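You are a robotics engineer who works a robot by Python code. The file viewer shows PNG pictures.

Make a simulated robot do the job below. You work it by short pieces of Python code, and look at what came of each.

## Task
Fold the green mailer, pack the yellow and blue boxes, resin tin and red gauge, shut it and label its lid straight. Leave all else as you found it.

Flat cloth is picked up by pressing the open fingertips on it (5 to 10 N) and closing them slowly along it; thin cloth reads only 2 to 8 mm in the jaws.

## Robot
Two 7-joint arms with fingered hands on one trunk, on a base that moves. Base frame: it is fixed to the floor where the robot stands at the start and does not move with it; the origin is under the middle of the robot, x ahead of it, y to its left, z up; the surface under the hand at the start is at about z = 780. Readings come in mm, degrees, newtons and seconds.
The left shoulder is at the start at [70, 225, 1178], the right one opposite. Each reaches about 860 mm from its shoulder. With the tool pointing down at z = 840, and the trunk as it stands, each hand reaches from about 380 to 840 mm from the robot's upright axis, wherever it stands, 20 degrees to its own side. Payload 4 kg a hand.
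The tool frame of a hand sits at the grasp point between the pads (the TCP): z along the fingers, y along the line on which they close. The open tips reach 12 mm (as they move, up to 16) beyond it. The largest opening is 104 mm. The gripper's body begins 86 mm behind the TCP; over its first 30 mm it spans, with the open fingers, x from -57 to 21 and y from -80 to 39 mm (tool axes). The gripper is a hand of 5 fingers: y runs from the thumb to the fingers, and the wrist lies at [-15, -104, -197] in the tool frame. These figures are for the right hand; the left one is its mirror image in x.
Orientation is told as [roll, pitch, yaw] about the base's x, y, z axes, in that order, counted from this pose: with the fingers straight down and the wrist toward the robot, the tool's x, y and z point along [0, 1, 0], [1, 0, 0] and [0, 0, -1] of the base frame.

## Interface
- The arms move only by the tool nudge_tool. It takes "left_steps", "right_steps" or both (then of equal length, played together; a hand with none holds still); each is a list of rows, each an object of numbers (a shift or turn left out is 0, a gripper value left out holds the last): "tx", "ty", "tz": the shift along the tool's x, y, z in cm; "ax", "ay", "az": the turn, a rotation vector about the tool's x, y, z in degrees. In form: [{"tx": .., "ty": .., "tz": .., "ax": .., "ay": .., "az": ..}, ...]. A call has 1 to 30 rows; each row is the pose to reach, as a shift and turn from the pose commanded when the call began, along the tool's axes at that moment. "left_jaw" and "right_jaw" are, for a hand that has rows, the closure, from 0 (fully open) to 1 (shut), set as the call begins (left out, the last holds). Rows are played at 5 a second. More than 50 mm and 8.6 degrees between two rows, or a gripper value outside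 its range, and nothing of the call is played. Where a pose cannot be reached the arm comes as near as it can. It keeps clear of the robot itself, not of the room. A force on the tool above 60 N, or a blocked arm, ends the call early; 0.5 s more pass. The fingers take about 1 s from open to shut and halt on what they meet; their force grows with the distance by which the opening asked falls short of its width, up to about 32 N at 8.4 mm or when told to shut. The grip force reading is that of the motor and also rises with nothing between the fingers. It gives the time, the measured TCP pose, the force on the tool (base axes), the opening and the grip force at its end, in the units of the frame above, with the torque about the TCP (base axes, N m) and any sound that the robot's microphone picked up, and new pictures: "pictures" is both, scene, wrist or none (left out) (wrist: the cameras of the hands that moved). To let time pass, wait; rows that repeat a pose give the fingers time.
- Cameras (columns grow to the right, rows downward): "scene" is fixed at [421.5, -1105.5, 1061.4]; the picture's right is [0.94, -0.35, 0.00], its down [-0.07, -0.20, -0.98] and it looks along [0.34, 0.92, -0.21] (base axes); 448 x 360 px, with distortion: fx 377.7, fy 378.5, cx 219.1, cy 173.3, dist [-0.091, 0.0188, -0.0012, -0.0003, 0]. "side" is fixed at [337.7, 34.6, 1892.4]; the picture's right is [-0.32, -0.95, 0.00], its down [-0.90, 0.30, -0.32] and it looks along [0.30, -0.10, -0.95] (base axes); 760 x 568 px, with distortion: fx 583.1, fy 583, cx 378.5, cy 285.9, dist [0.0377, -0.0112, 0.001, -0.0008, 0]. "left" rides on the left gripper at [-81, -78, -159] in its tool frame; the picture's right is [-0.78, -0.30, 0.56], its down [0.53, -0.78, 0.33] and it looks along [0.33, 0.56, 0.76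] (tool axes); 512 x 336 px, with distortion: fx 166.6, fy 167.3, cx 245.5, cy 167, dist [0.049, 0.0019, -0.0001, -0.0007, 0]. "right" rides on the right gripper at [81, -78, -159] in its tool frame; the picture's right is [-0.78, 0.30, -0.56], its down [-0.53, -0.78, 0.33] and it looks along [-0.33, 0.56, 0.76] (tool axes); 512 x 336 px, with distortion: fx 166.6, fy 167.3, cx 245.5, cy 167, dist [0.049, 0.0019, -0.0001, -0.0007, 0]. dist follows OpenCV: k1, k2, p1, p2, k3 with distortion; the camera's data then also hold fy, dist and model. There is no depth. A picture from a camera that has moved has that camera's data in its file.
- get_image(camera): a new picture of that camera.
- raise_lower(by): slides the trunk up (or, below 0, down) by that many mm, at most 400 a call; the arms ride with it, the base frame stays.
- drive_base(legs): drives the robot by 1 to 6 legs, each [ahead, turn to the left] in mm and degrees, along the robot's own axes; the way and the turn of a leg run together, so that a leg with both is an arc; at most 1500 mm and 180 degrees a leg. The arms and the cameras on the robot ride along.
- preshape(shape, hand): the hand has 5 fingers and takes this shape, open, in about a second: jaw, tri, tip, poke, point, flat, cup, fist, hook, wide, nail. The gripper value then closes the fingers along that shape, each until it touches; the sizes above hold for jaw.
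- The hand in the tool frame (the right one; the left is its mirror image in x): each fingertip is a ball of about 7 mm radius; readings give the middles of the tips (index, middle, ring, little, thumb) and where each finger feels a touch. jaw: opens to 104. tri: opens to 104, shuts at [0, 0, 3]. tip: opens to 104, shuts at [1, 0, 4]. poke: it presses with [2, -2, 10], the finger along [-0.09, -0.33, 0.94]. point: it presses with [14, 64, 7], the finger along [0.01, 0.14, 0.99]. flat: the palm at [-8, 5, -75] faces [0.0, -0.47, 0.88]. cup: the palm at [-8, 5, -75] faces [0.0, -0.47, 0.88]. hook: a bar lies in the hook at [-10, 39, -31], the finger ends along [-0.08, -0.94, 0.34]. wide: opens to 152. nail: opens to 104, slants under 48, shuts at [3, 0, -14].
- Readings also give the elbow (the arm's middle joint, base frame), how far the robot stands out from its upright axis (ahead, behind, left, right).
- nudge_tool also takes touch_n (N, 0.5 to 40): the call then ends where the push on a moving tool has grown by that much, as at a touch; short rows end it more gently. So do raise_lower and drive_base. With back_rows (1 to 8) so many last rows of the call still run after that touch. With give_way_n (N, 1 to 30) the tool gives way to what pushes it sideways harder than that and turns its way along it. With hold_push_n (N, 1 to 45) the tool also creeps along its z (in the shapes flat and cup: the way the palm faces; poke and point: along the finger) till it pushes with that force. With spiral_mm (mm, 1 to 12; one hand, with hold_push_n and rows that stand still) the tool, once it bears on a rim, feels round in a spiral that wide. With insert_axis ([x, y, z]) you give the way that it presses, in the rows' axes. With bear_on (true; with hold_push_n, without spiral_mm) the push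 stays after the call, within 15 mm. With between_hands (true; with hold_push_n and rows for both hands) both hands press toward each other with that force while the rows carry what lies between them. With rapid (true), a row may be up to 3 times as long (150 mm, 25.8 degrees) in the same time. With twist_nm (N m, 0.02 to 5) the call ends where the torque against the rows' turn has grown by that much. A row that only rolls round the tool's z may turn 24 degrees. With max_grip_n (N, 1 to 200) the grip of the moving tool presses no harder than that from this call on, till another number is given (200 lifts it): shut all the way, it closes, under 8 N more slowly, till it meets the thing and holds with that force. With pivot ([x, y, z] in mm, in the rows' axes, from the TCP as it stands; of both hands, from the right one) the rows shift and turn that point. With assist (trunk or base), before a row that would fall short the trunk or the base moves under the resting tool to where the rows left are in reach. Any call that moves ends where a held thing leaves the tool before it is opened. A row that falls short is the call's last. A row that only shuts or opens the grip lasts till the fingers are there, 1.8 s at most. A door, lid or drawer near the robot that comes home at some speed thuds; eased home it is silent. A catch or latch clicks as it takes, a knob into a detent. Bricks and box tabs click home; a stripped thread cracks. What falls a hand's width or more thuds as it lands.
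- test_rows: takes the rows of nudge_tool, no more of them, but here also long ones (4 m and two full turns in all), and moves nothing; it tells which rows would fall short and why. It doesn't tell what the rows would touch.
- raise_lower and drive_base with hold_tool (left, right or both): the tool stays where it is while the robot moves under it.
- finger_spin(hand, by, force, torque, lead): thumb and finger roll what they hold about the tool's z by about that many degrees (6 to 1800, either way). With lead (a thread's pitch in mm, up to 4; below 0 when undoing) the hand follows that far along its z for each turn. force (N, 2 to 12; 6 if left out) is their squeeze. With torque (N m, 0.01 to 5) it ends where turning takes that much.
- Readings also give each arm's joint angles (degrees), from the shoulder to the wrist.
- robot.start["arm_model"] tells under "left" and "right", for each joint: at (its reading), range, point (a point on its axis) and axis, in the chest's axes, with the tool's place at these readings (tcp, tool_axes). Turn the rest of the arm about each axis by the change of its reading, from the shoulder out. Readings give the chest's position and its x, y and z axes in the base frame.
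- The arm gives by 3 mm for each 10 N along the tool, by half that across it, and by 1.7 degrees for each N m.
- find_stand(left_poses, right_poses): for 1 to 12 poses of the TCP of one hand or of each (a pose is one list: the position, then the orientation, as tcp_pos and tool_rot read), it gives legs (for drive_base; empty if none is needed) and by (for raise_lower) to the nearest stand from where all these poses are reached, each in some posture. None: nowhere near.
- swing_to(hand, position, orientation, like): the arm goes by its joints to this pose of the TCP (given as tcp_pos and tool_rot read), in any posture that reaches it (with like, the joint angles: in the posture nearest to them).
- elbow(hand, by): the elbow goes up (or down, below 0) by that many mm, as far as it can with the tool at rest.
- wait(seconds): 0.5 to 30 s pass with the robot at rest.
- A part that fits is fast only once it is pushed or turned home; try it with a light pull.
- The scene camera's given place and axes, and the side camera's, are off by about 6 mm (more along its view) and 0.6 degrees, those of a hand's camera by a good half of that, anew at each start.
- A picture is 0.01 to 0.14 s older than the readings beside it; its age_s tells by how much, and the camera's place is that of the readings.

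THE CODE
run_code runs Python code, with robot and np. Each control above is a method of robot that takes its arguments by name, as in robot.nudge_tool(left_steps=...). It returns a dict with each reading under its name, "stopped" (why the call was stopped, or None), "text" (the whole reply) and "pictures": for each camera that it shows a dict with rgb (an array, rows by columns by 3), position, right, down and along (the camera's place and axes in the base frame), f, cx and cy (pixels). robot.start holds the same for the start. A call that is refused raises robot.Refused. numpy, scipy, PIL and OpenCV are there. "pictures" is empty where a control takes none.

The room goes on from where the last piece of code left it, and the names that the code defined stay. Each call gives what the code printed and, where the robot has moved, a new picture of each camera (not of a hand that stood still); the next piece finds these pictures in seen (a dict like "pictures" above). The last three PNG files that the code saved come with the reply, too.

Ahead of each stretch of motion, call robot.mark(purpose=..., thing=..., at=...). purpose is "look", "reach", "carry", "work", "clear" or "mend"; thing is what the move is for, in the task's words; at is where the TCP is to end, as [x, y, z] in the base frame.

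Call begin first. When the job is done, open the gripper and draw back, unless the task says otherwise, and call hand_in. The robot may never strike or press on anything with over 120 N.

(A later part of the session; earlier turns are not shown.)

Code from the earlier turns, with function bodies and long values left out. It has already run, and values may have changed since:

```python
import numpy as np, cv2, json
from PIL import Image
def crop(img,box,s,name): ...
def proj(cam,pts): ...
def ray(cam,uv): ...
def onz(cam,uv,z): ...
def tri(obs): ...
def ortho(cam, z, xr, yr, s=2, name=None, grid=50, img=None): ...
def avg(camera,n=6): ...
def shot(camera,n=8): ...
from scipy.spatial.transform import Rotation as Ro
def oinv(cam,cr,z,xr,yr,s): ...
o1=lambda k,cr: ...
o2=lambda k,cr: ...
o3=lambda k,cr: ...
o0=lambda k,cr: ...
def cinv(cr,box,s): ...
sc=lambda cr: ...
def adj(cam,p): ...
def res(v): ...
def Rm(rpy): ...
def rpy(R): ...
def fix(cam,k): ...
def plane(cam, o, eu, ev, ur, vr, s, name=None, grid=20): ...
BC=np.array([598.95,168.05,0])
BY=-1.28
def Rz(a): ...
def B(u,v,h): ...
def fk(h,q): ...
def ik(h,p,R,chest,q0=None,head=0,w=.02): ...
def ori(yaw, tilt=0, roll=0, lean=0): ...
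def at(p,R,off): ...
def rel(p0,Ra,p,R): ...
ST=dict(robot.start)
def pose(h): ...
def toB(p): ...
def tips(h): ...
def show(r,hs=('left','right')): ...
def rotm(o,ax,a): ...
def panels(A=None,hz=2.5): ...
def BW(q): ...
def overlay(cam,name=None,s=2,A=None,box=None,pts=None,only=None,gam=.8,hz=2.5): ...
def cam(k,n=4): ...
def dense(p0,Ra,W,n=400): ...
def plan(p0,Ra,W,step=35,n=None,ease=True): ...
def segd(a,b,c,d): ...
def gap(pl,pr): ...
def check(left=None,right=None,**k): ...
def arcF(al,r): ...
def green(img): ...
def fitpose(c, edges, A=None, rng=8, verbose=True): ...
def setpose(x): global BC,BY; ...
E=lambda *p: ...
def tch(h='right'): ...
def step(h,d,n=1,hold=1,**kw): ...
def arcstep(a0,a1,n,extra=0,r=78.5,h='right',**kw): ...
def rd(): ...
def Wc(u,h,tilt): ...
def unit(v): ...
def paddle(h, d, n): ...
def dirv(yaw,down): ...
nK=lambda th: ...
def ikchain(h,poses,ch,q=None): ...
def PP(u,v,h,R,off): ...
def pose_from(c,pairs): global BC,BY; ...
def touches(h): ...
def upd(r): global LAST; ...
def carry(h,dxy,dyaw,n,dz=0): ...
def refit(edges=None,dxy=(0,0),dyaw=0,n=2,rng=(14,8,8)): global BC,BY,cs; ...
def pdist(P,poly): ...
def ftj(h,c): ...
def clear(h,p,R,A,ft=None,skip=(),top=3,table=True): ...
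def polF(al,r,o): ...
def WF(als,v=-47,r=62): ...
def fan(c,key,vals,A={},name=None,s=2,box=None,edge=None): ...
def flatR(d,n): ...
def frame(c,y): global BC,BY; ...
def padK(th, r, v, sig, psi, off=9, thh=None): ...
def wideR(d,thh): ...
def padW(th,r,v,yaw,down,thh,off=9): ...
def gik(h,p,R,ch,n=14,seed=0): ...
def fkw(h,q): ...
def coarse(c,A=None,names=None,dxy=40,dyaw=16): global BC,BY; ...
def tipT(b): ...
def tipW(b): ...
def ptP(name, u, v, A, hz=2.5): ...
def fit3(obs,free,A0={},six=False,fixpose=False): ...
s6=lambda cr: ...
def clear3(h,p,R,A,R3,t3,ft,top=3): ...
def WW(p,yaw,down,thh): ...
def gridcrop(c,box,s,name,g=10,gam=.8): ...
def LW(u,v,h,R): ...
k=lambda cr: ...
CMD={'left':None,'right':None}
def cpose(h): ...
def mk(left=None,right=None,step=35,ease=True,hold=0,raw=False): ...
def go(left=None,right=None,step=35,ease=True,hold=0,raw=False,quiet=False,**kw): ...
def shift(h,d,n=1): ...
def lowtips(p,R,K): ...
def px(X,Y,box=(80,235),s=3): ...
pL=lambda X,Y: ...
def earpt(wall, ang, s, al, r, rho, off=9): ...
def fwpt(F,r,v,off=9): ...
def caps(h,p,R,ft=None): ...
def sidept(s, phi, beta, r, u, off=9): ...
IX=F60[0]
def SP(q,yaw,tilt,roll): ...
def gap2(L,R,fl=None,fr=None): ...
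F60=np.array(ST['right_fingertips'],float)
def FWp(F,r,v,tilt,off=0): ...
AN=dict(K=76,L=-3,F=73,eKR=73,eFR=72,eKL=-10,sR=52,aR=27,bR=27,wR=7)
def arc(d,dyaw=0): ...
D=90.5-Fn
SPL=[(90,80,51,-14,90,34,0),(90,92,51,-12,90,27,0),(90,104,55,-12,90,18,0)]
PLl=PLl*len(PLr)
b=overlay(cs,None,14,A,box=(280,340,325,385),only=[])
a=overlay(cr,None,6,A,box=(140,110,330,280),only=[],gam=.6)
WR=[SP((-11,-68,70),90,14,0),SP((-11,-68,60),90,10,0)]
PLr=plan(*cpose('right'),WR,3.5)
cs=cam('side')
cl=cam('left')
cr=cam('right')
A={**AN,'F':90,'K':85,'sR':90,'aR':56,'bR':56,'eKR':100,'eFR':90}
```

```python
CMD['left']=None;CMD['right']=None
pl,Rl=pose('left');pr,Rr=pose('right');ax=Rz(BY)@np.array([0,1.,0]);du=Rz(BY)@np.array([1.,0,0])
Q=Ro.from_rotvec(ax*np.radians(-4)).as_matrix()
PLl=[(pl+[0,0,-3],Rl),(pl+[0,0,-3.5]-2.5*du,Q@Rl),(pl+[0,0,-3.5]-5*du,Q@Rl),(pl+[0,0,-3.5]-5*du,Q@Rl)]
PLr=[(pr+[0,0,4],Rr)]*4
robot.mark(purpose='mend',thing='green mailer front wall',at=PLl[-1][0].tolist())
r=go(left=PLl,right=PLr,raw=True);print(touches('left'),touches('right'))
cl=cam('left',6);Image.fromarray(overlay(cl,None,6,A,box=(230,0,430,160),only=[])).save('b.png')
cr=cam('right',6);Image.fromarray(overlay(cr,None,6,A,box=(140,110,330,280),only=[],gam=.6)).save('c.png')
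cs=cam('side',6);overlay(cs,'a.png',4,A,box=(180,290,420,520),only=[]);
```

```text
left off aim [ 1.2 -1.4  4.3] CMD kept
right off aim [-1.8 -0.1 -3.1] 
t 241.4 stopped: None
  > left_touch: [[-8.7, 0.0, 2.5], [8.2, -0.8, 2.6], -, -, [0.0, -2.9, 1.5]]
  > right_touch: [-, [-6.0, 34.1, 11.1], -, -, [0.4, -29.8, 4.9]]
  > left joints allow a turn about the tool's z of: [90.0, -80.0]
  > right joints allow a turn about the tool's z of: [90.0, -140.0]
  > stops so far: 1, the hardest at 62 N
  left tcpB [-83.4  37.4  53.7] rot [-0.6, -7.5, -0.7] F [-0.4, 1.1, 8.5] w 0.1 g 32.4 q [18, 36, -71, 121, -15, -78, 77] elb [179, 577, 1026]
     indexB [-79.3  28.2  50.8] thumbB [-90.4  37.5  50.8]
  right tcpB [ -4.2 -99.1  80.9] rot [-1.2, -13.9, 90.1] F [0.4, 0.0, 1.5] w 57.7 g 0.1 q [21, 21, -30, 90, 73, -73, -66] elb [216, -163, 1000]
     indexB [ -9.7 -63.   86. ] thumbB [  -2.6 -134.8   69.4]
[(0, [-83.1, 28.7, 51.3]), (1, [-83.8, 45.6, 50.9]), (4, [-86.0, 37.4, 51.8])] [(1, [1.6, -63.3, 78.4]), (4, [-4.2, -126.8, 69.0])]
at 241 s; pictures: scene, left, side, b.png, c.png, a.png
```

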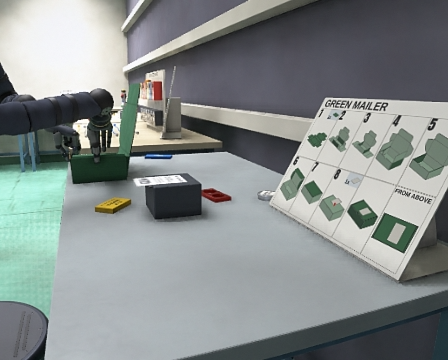

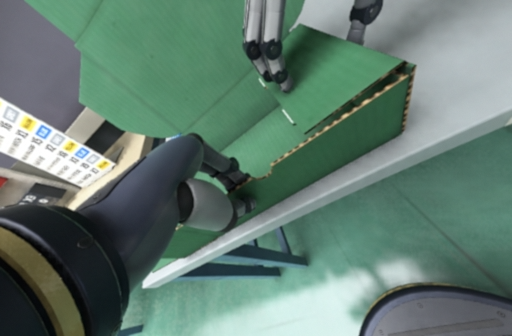

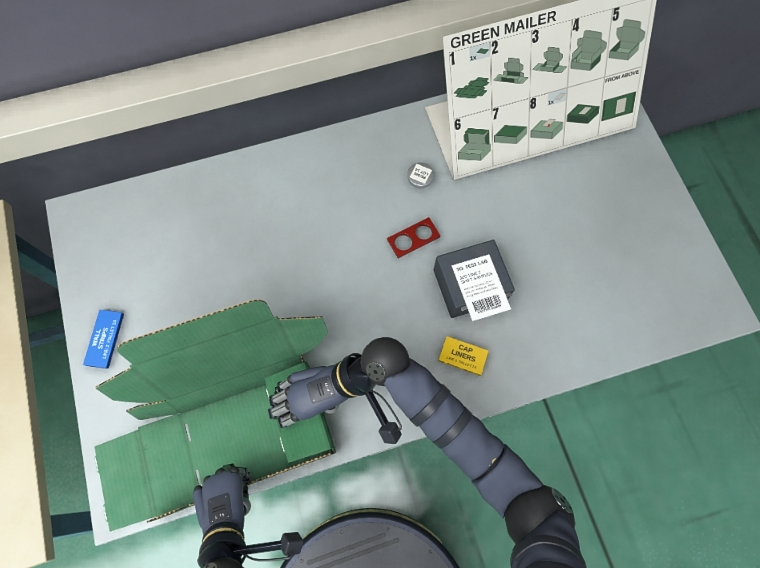

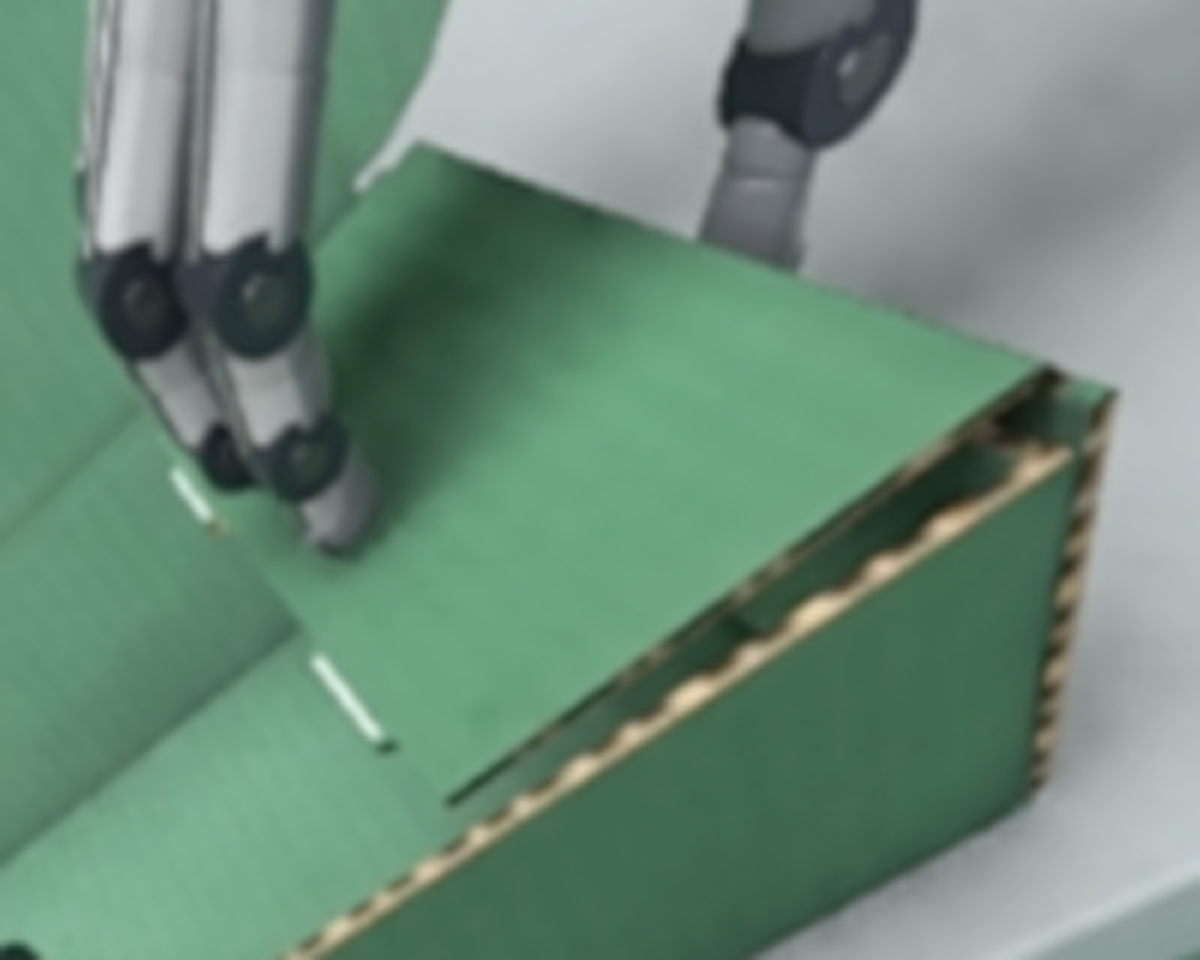

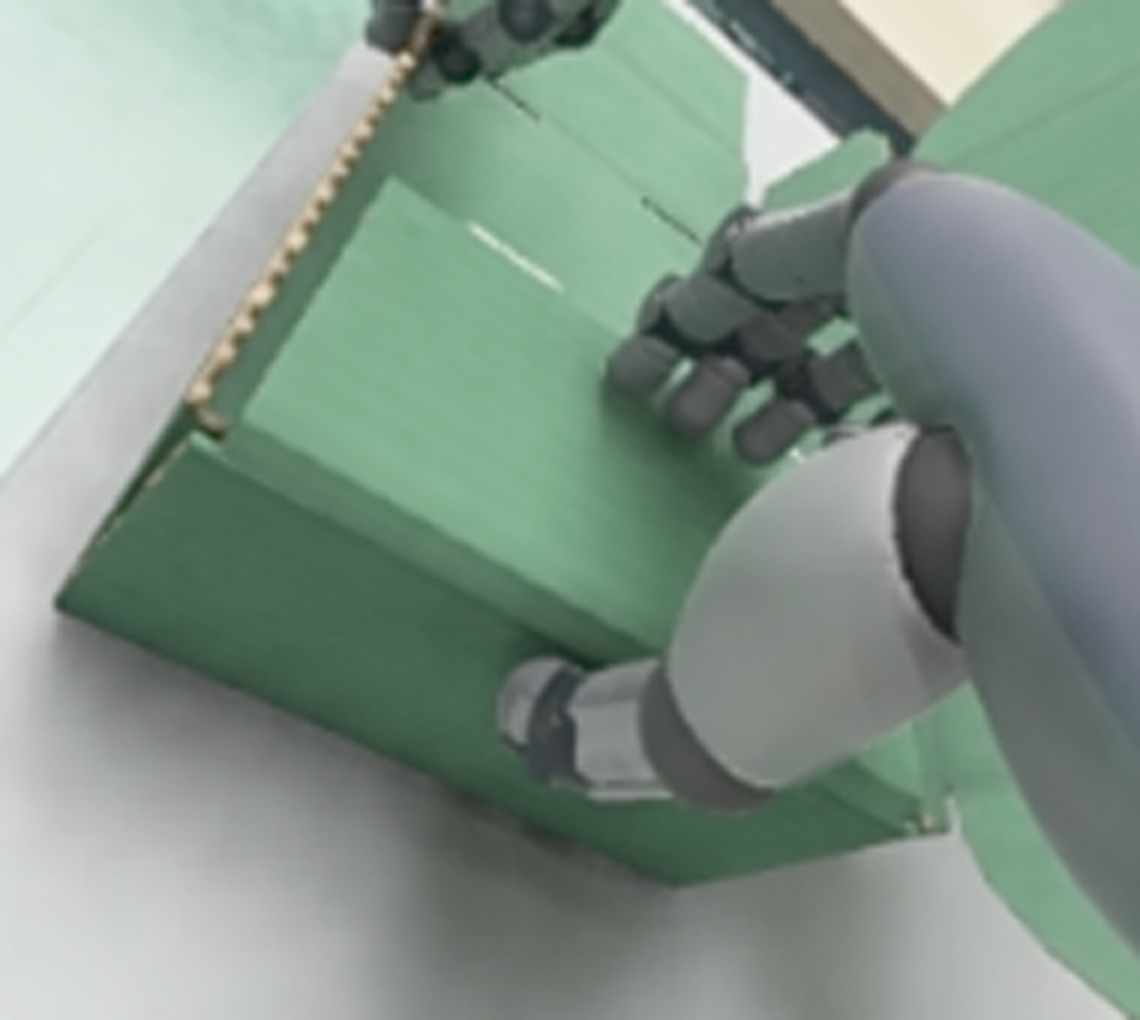

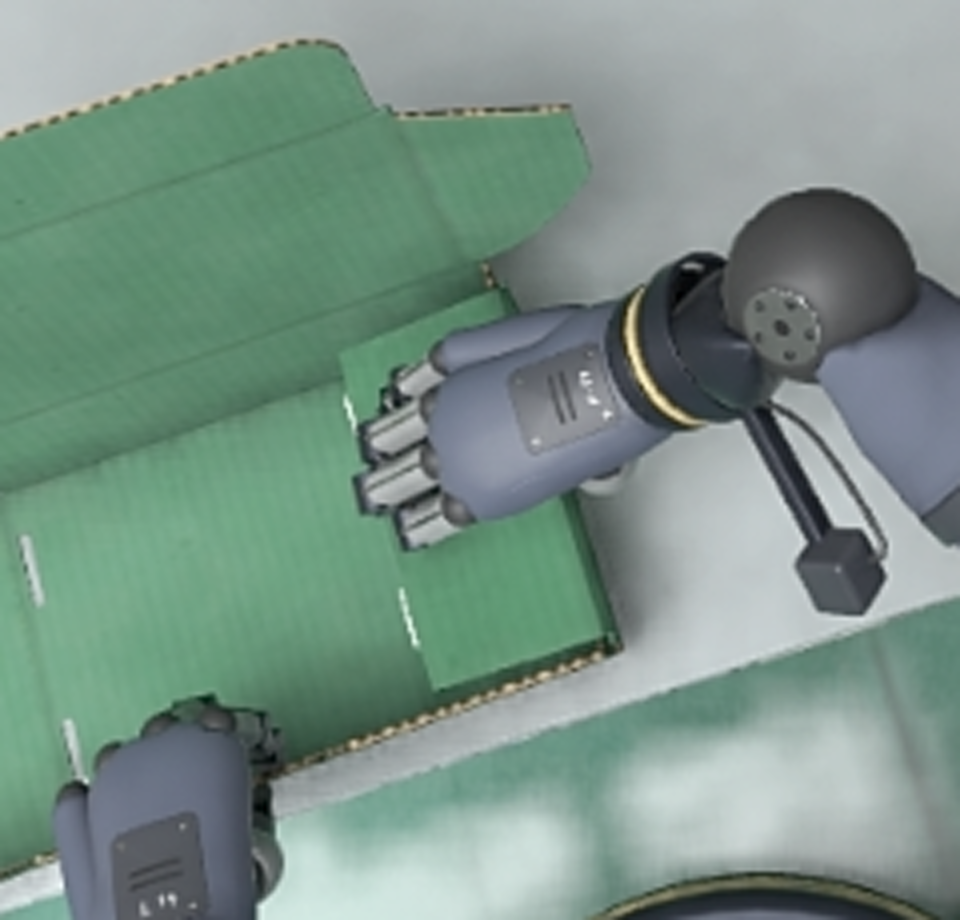

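```python
F60=np.array(ST['right_fingertips'],float);IX=F60[0]
WR=[SP((-10,-64,72),90.5,12,0),SP((-10,-63.5,58),90.5,7,0)]
for w in WR: print(toB(w[0]+w[1]@F60[4]).round(1))
PLr=plan(*cpose('right'),WR,4.5);print(len(PLr))
robot.mark(purpose='work',thing='green mailer right inner wall',at=WR[-1][0].tolist())
r=go(right=PLr,raw=True,touch_n=25);print(touches('left'),touches('right'),ST['left_force'])
cl=cam('left',6);Image.fromarray(overlay(cl,None,6,A,box=(230,0,430,160),only=[])).save('b.png')
cr=cam('right',6);Image.fromarray(overlay(cr,None,6,A,box=(140,110,330,280),only=[],gam=.6)).save('c.png')
cs=cam('side',6);overlay(cs,'a.png',4,A,box=(180,290,420,520),only=['K','L','base']);
```

```text
[  -3.2 -136.2   57.7]
[  -3.2 -136.7   50. ]
7
right off aim [1.  0.1 3.4] CMD kept
t 243.2 stopped: None
  > left_touch: [[-6.7, -0.6, 3.3], [9.0, -0.4, 2.6], -, -, [1.2, -3.1, 2.0]]
  > right_touch: [[5.9, 32.1, 9.0], [-14.1, 35.2, 12.6], -, -, -]
  > right joints allow a turn about the tool's z of: [90.0, -140.0]
  > stops so far: 1, the hardest at 62 N
  right tcpB [ -3.6 -99.8  60.5] rot [-0.2, -7.5, 89.8] F [0.0, 0.7, 5.4] w 57.2 g 0.0 q [23, 20, -34, 87, 67, -74, -63] elb [224, -156, 1004]
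     indexB [ -9.  -63.4  61.7] thumbB [  -3.8 -135.3   52.8]
[(0, [-84.0, 30.1, 50.2]), (1, [-83.8, 45.8, 50.8]), (4, [-86.6, 38.1, 51.1])] [(0, [-9.7, -66.8, 55.7]), (1, [10.3, -63.2, 52.7])] [-0.1, -0.3, 7.7]
at 243 s; pictures: scene, right, side, b.png, c.png, a.png
```

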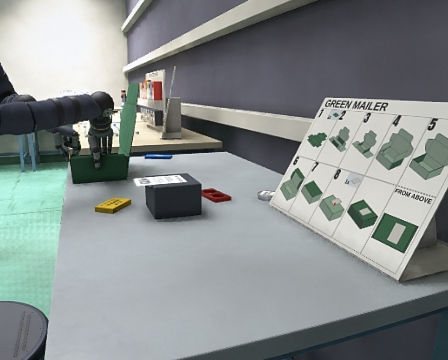

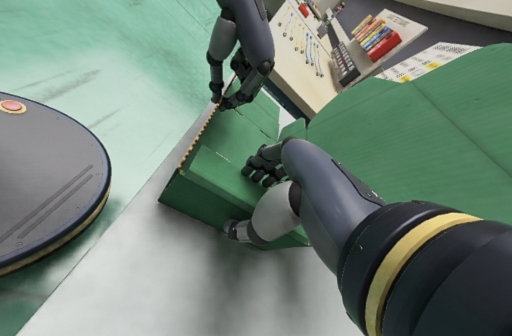

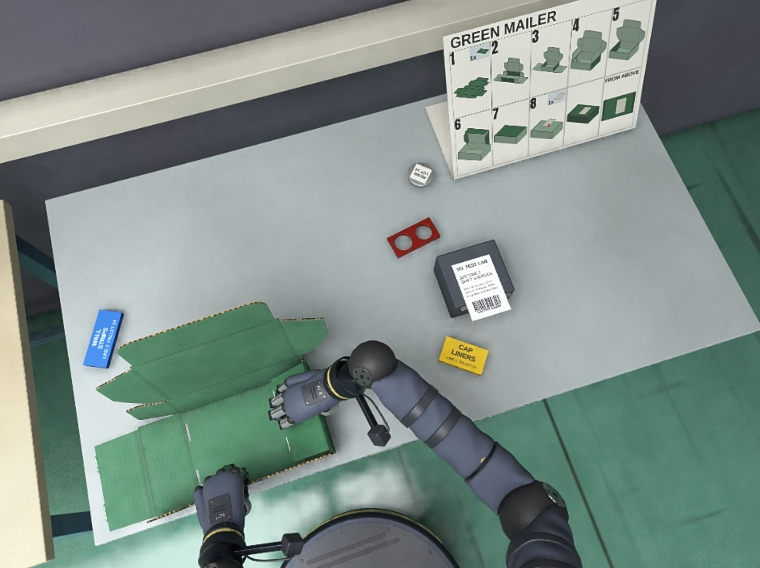

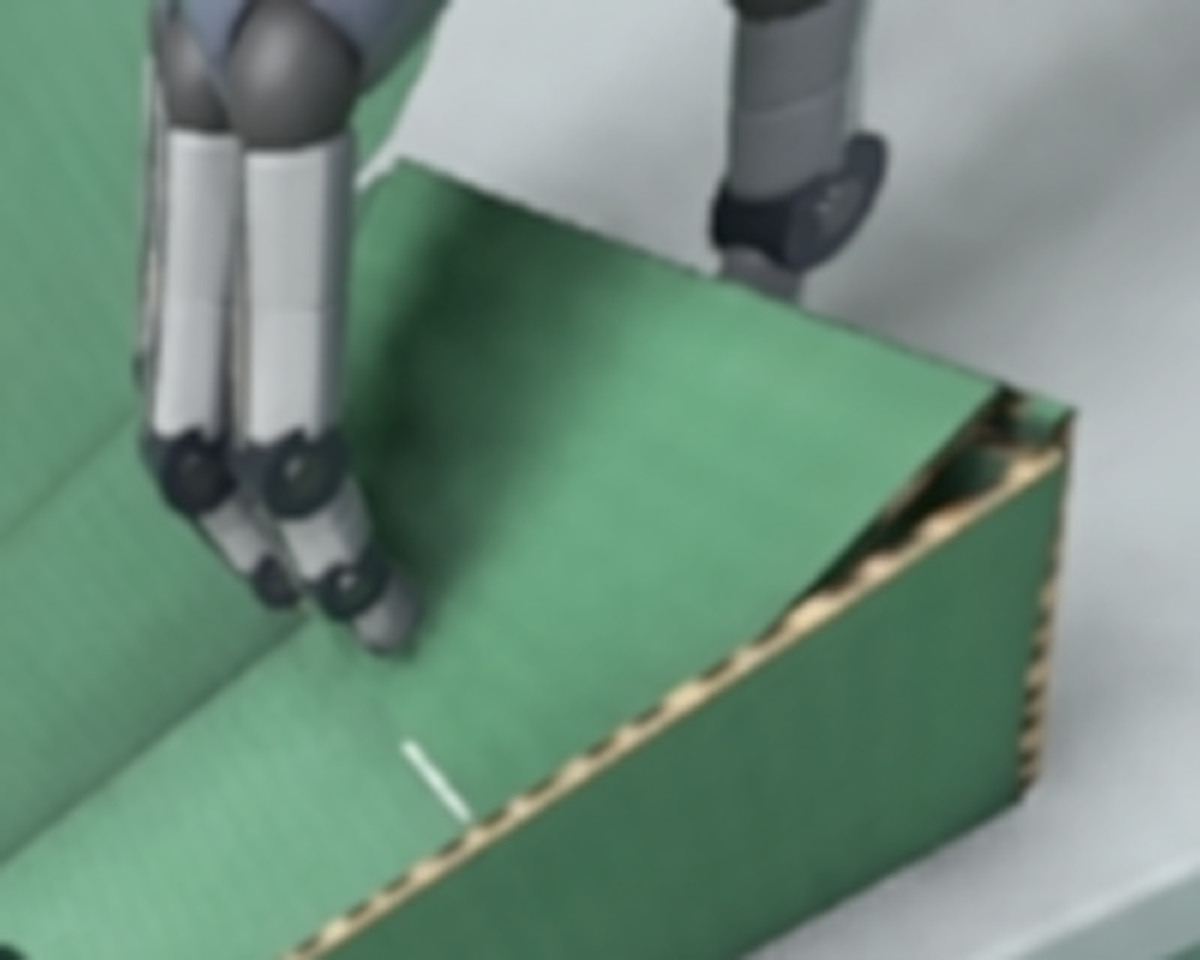

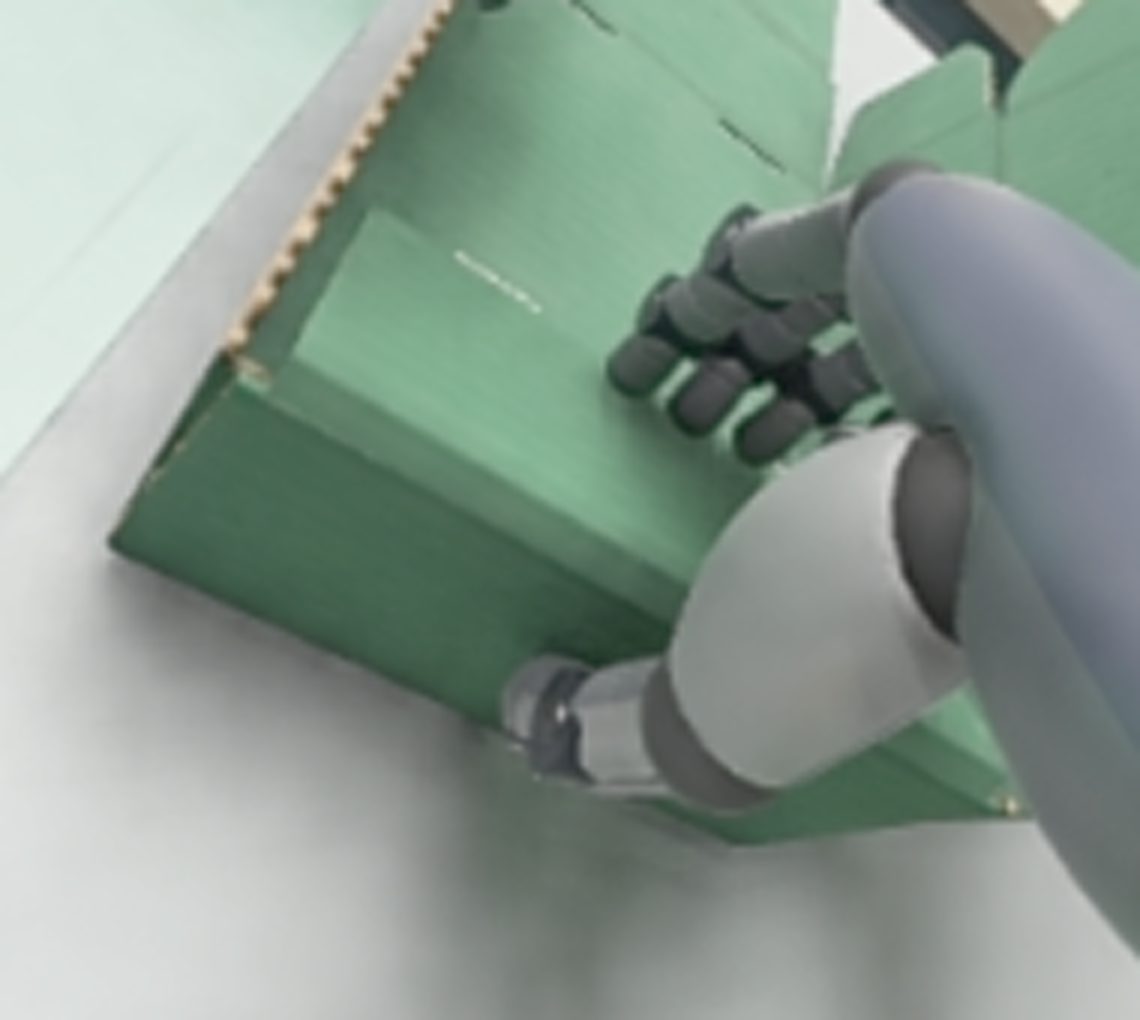

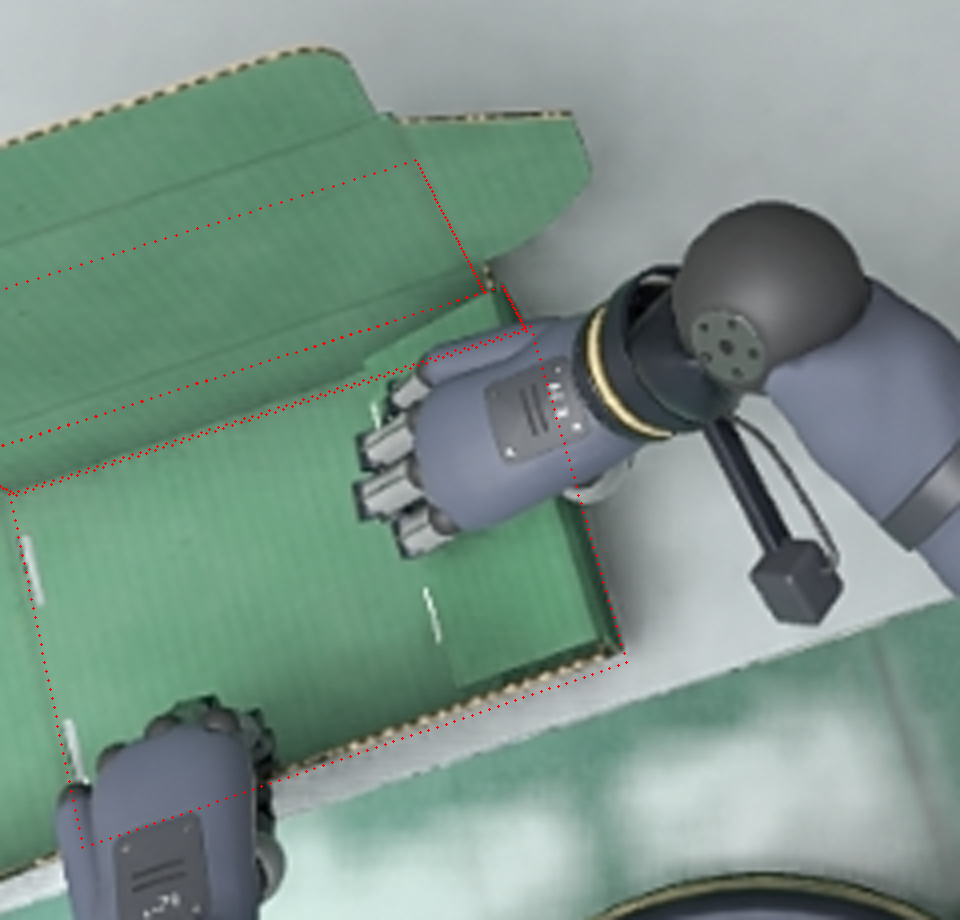

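```python
frame(BC[:2]+[0.8,1.2],0.2)
print(toB(pose('right')[0]),toB(tips('right')[4]))
R1=ori(90,4);R2=ori(90,0)
r=go(right=[(B(-5,-110,49),ori(90,5.5)),(B(-5,-114,42),R1),(B(-5,-114,42),R1)],raw=True,right_jaw=0.78,max_grip_n=20);print(touches('right'),ST['left_force'])
cl=cam('left',4);Image.fromarray(overlay(cl,None,6,A,box=(230,0,430,160),only=[])).save('b.png')
cr=cam('right',4);Image.fromarray(overlay(cr,None,6,A,box=(140,110,330,280),only=[],gam=.6)).save('c.png')
cs=cam('side',4);overlay(cs,'a.png',4,A,box=(180,290,420,520),only=['K','L','base']);
```

```text
[  -5.80880079 -100.92772844   60.5       ] [  -6.44614149 -136.42268953   52.79925106]
right off aim [ 0.   5.7 11.6] CMD kept
t 244.3 stopped: None
  > left_touch: [[-6.3, 0.4, 3.3], [9.2, -0.1, 3.3], -, -, [1.3, -3.5, 2.4]]
  > right_touch: [[5.5, 34.3, 7.0], [-8.6, 37.7, 11.0], [-29.8, 32.8, 8.0], -, -]
  > right joints allow a turn about the tool's z of: [100.0, -140.0]
  > stops so far: 1, the hardest at 62 N
  right tcpB [  -4.9 -108.3   53.6] rot [-0.8, -5.9, 90.7] F [-2.5, 8.3, 18.9] w 53.5 g 4.7 q [23, 20, -34, 86, 67, -74, -64] elb [228, -158, 1006]
     indexB [-11.5 -71.3  53.1] thumbB [  -5.6 -136.7   47.7]
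[(0, [-10.6, -73.5, 50.1]), (1, [3.5, -69.6, 46.7]), (2, [24.7, -74.7, 49.4])] [0.7, -2.4, 6.9]
at 245 s; pictures: scene, right, side, b.png, c.png, a.png
```

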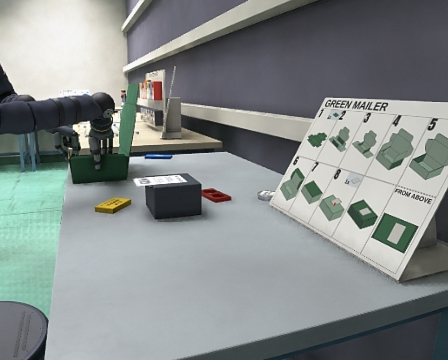

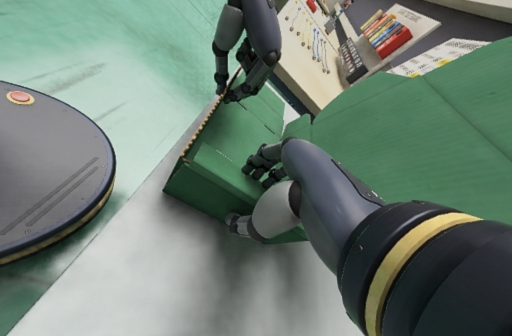

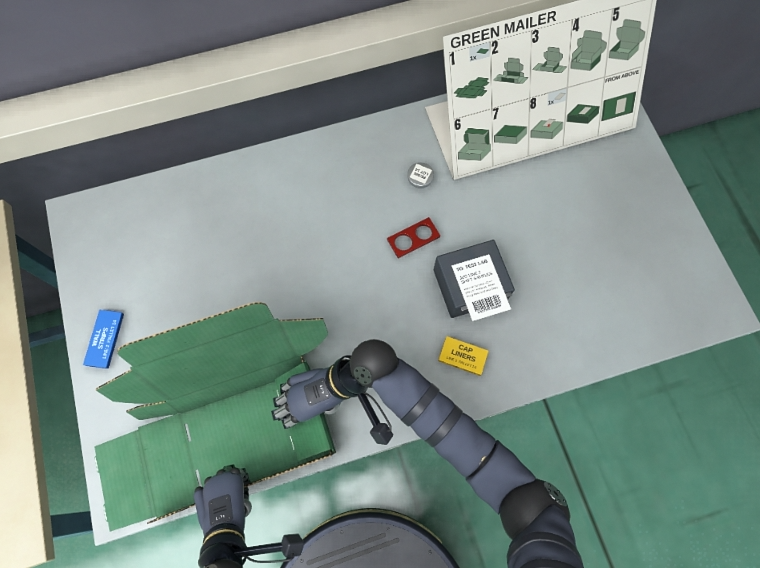

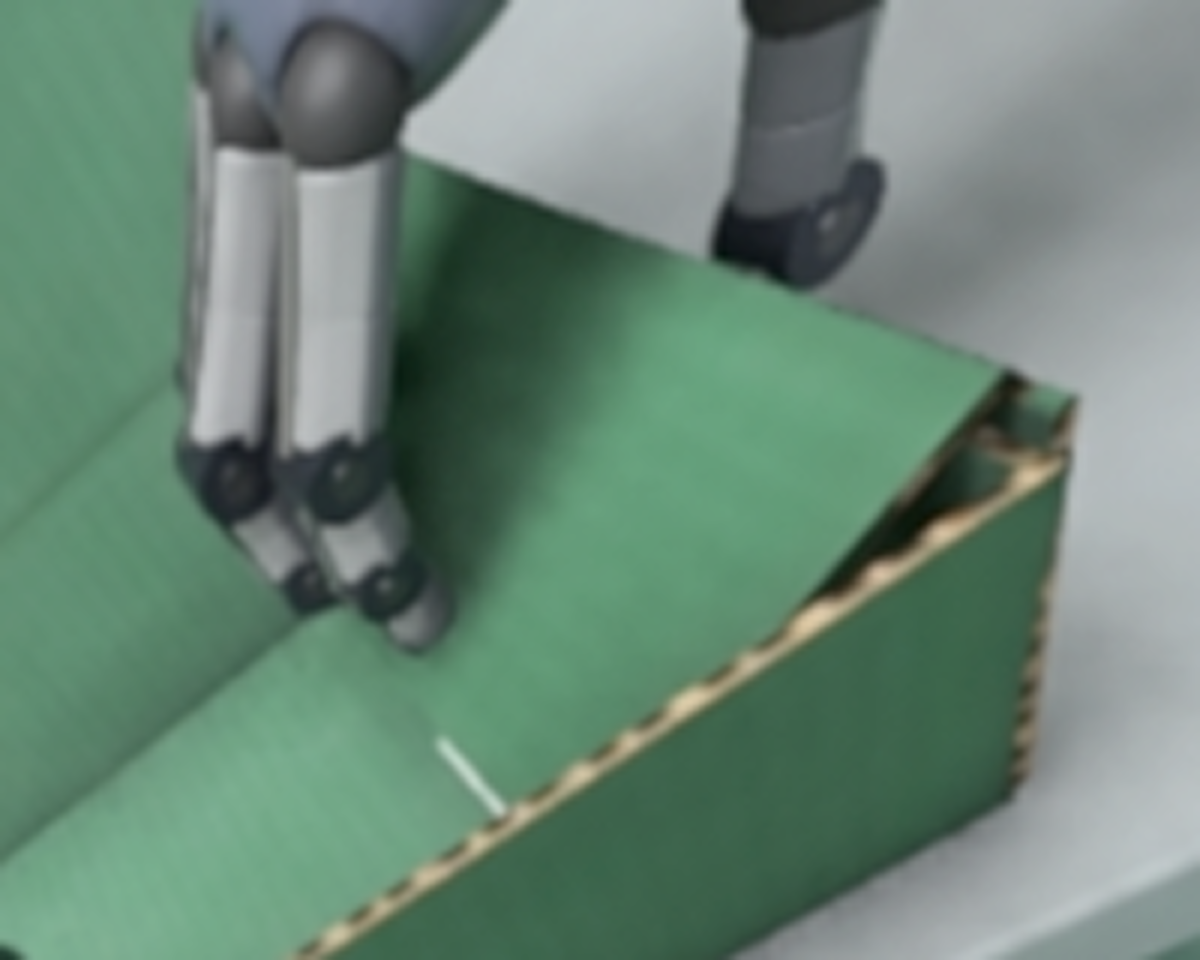

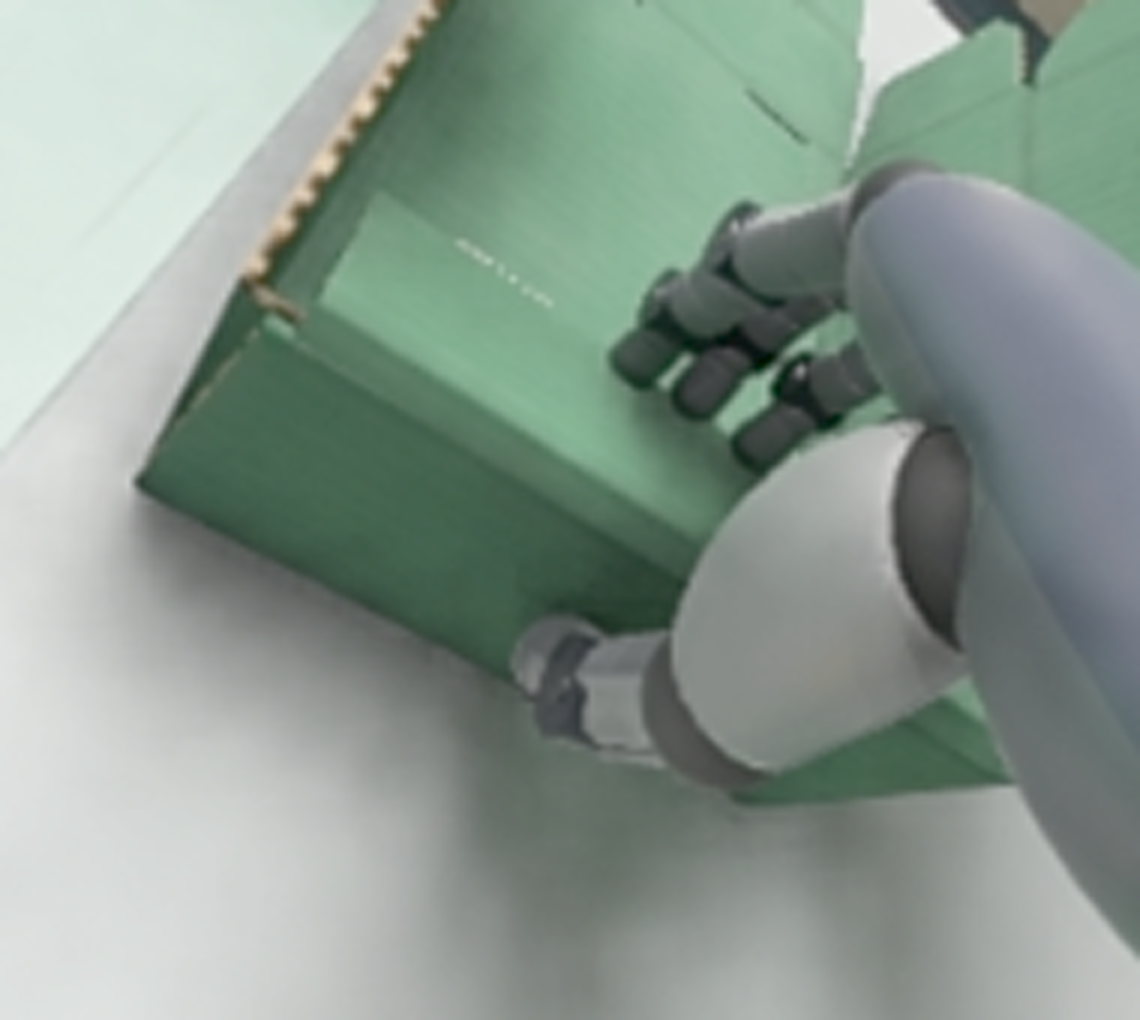

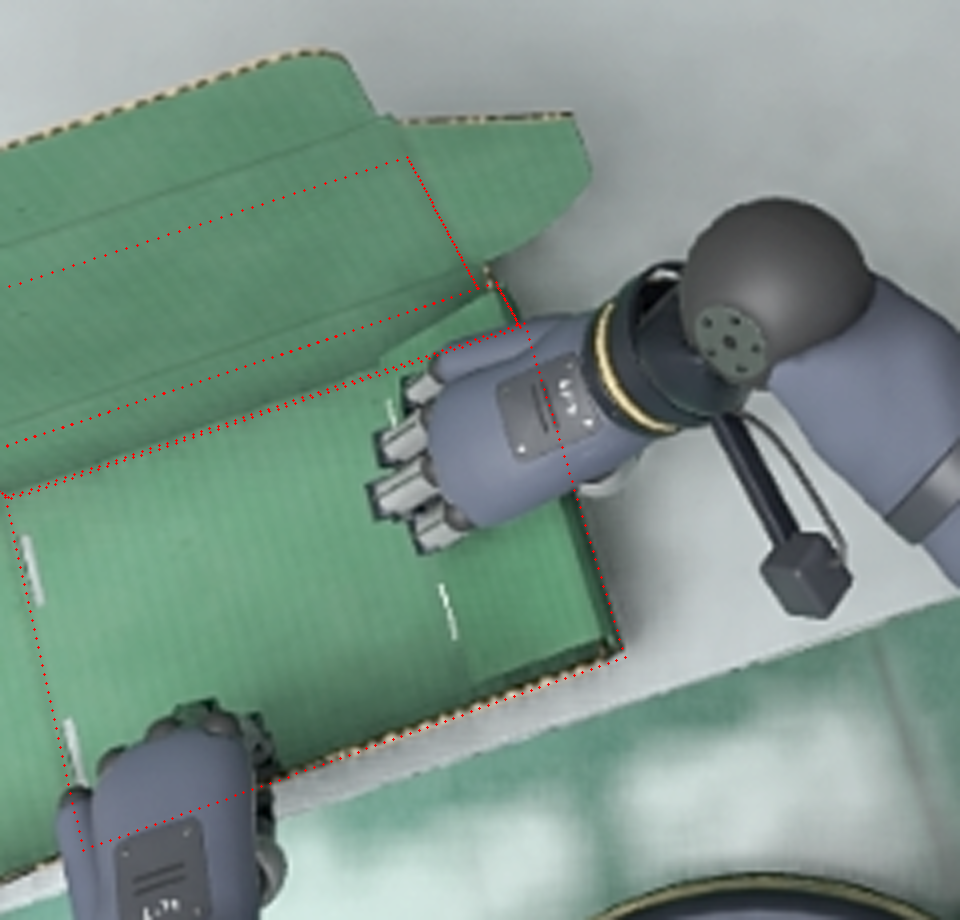

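```python
pl,Rl=cpose('left');du=Rz(BY)@np.array([1.,0,0]);ax=Rz(BY)@np.array([0,1.,0]);Q=Ro.from_rotvec(ax*np.radians(4)).as_matrix()
print(toB(pl),toB(pose('left')[0]))
PLl=[(pl+2.5*du,Q@Rl),(pl+5*du,Q@Rl),(pl+5*du,Q@Rl),(pl+5*du,Q@Rl)]
r=go(left=PLl,raw=True);print(touches('left'),touches('right'),ST['right_force'],ST['right_grip_width'],ST['right_grasp_force'],toB(pose('right')[0]))
cl=cam('left',4);Image.fromarray(overlay(cl,None,6,A,box=(230,0,430,160),only=[])).save('b.png')
cr=cam('right',4);Image.fromarray(overlay(cr,None,6,A,box=(140,110,330,280),only=[],gam=.6)).save('c.png')
cs=cam('side',4);overlay(cs,'a.png',4,A,box=(180,290,420,520),only=['K','L','base']);
```

```text
[-84.82161179  38.70128732  49.4       ] [-84.22556301  37.64684138  52.5       ]
left off aim [-1.5 -2.3  2.6] CMD kept
t 248.7 stopped: None
  > left_touch: [[-8.7, 0.2, 2.8], [8.4, -0.5, 3.0], -, -, [0.7, -3.2, 2.2]]
  > right_touch: [[5.9, 34.0, 7.2], [-8.9, 38.0, 11.6], [-30.4, 33.3, 6.0], -, -]
  > left joints allow a turn about the tool's z of: [290.0, -80.0]
  > stops so far: 1, the hardest at 62 N
  left tcpB [-81.3  36.4  52. ] rot [-1.0, -3.7, -0.8] F [-1.7, -0.2, 6.8] w 0.1 g 32.2 q [19, 36, -69, 120, -8, -79, 74] elb [190, 575, 1027]
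     indexB [-77.4  26.6  50.2] thumbB [-89.1  37.4  49.7]
[(0, [-81.1, 27.7, 49.4]), (1, [-81.5, 44.8, 48.8]), (4, [-84.4, 37.2, 49.6])] [(0, [-11.0, -74.2, 49.6]), (1, [3.8, -69.7, 45.8]), (2, [25.2, -74.8, 51.2])] [-1.4, 6.6, 18.9] 53.5 5.5 [  -4.93603335 -108.73082251   53.3       ]
at 250 s; pictures: scene, left, side, b.png, c.png, a.png
```

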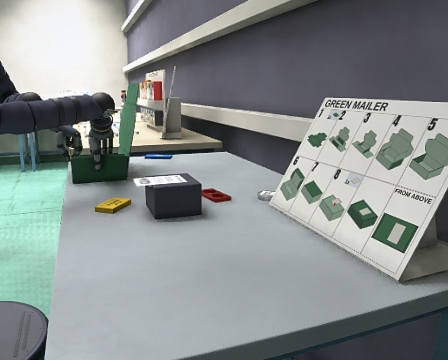

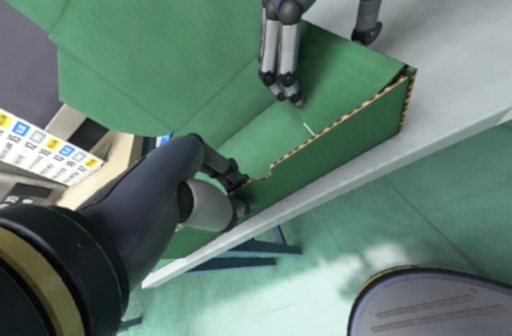

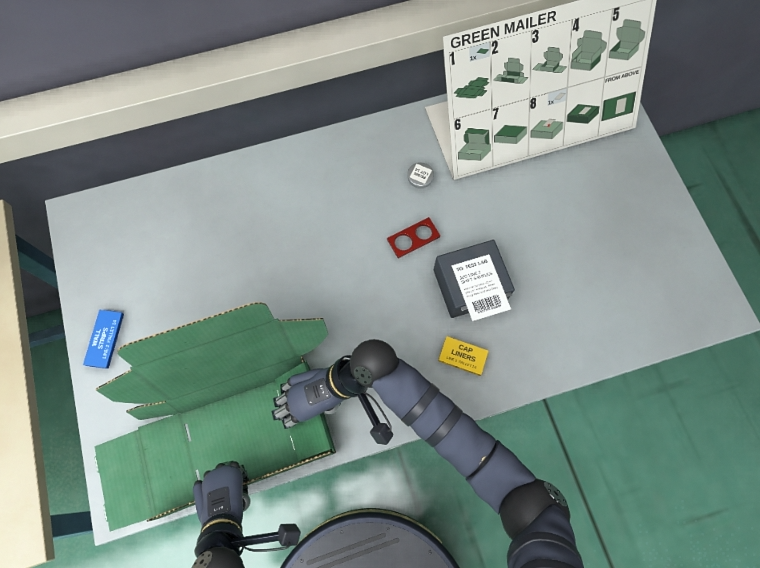

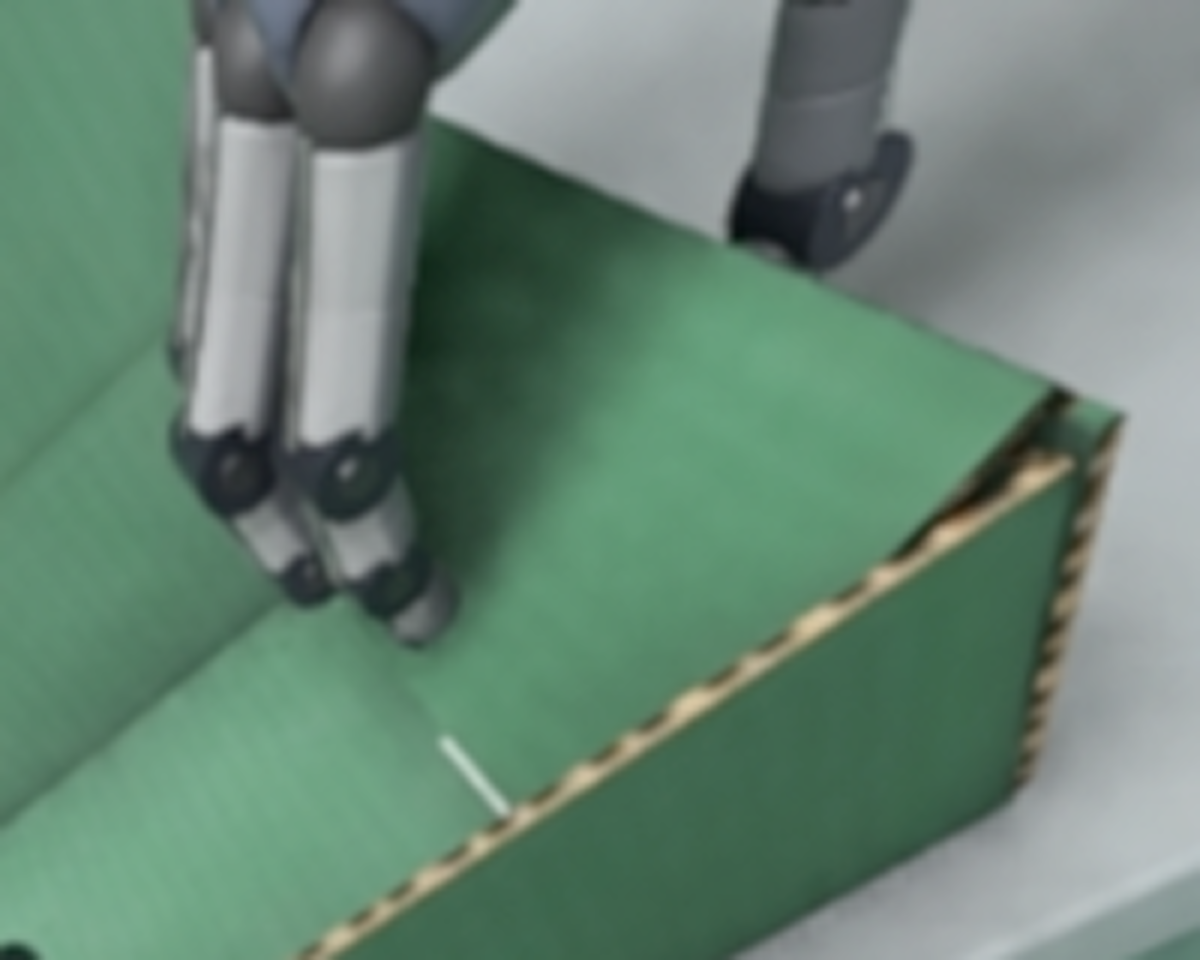

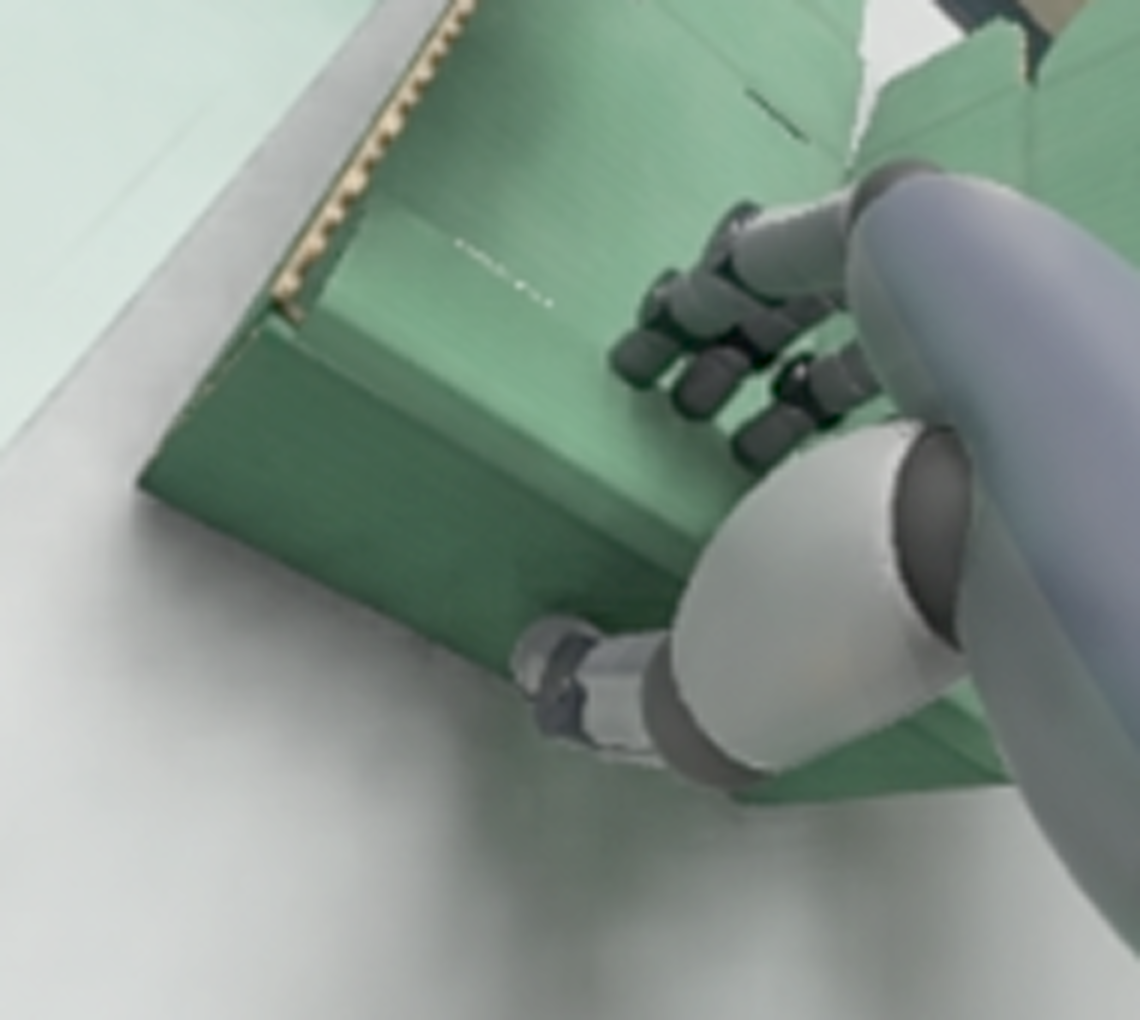

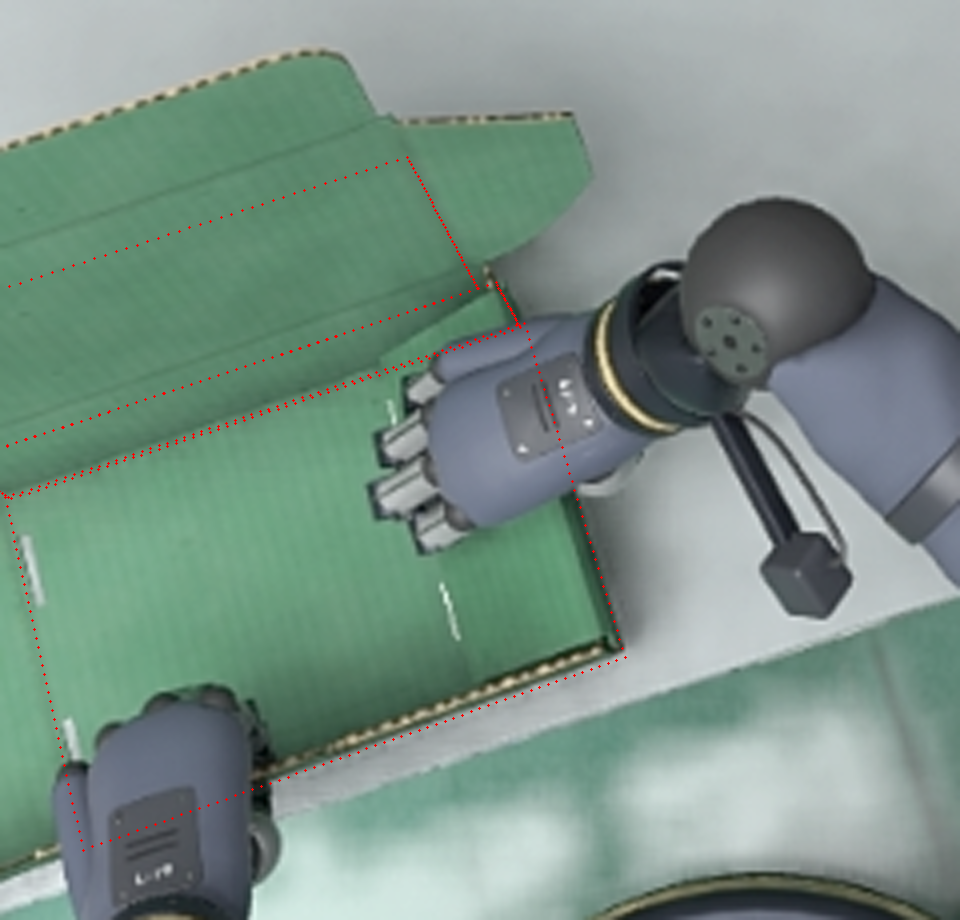

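```python
cl=cam('left',8);cr=cam('right',8);cs=cam('side',8)
Image.fromarray(overlay(cl,None,20,A,box=(385,50,430,95),only=[],gam=.7)).save('b.png')
Image.fromarray(overlay(cr,None,20,A,box=(170,140,215,185),only=[],gam=.6)).save('c.png')
Image.fromarray(overlay(cr,None,10,A,box=(230,200,330,270),only=[],gam=.5)).save('a.png')
```

```text
at 253 s; pictures: b.png, c.png, a.png
```

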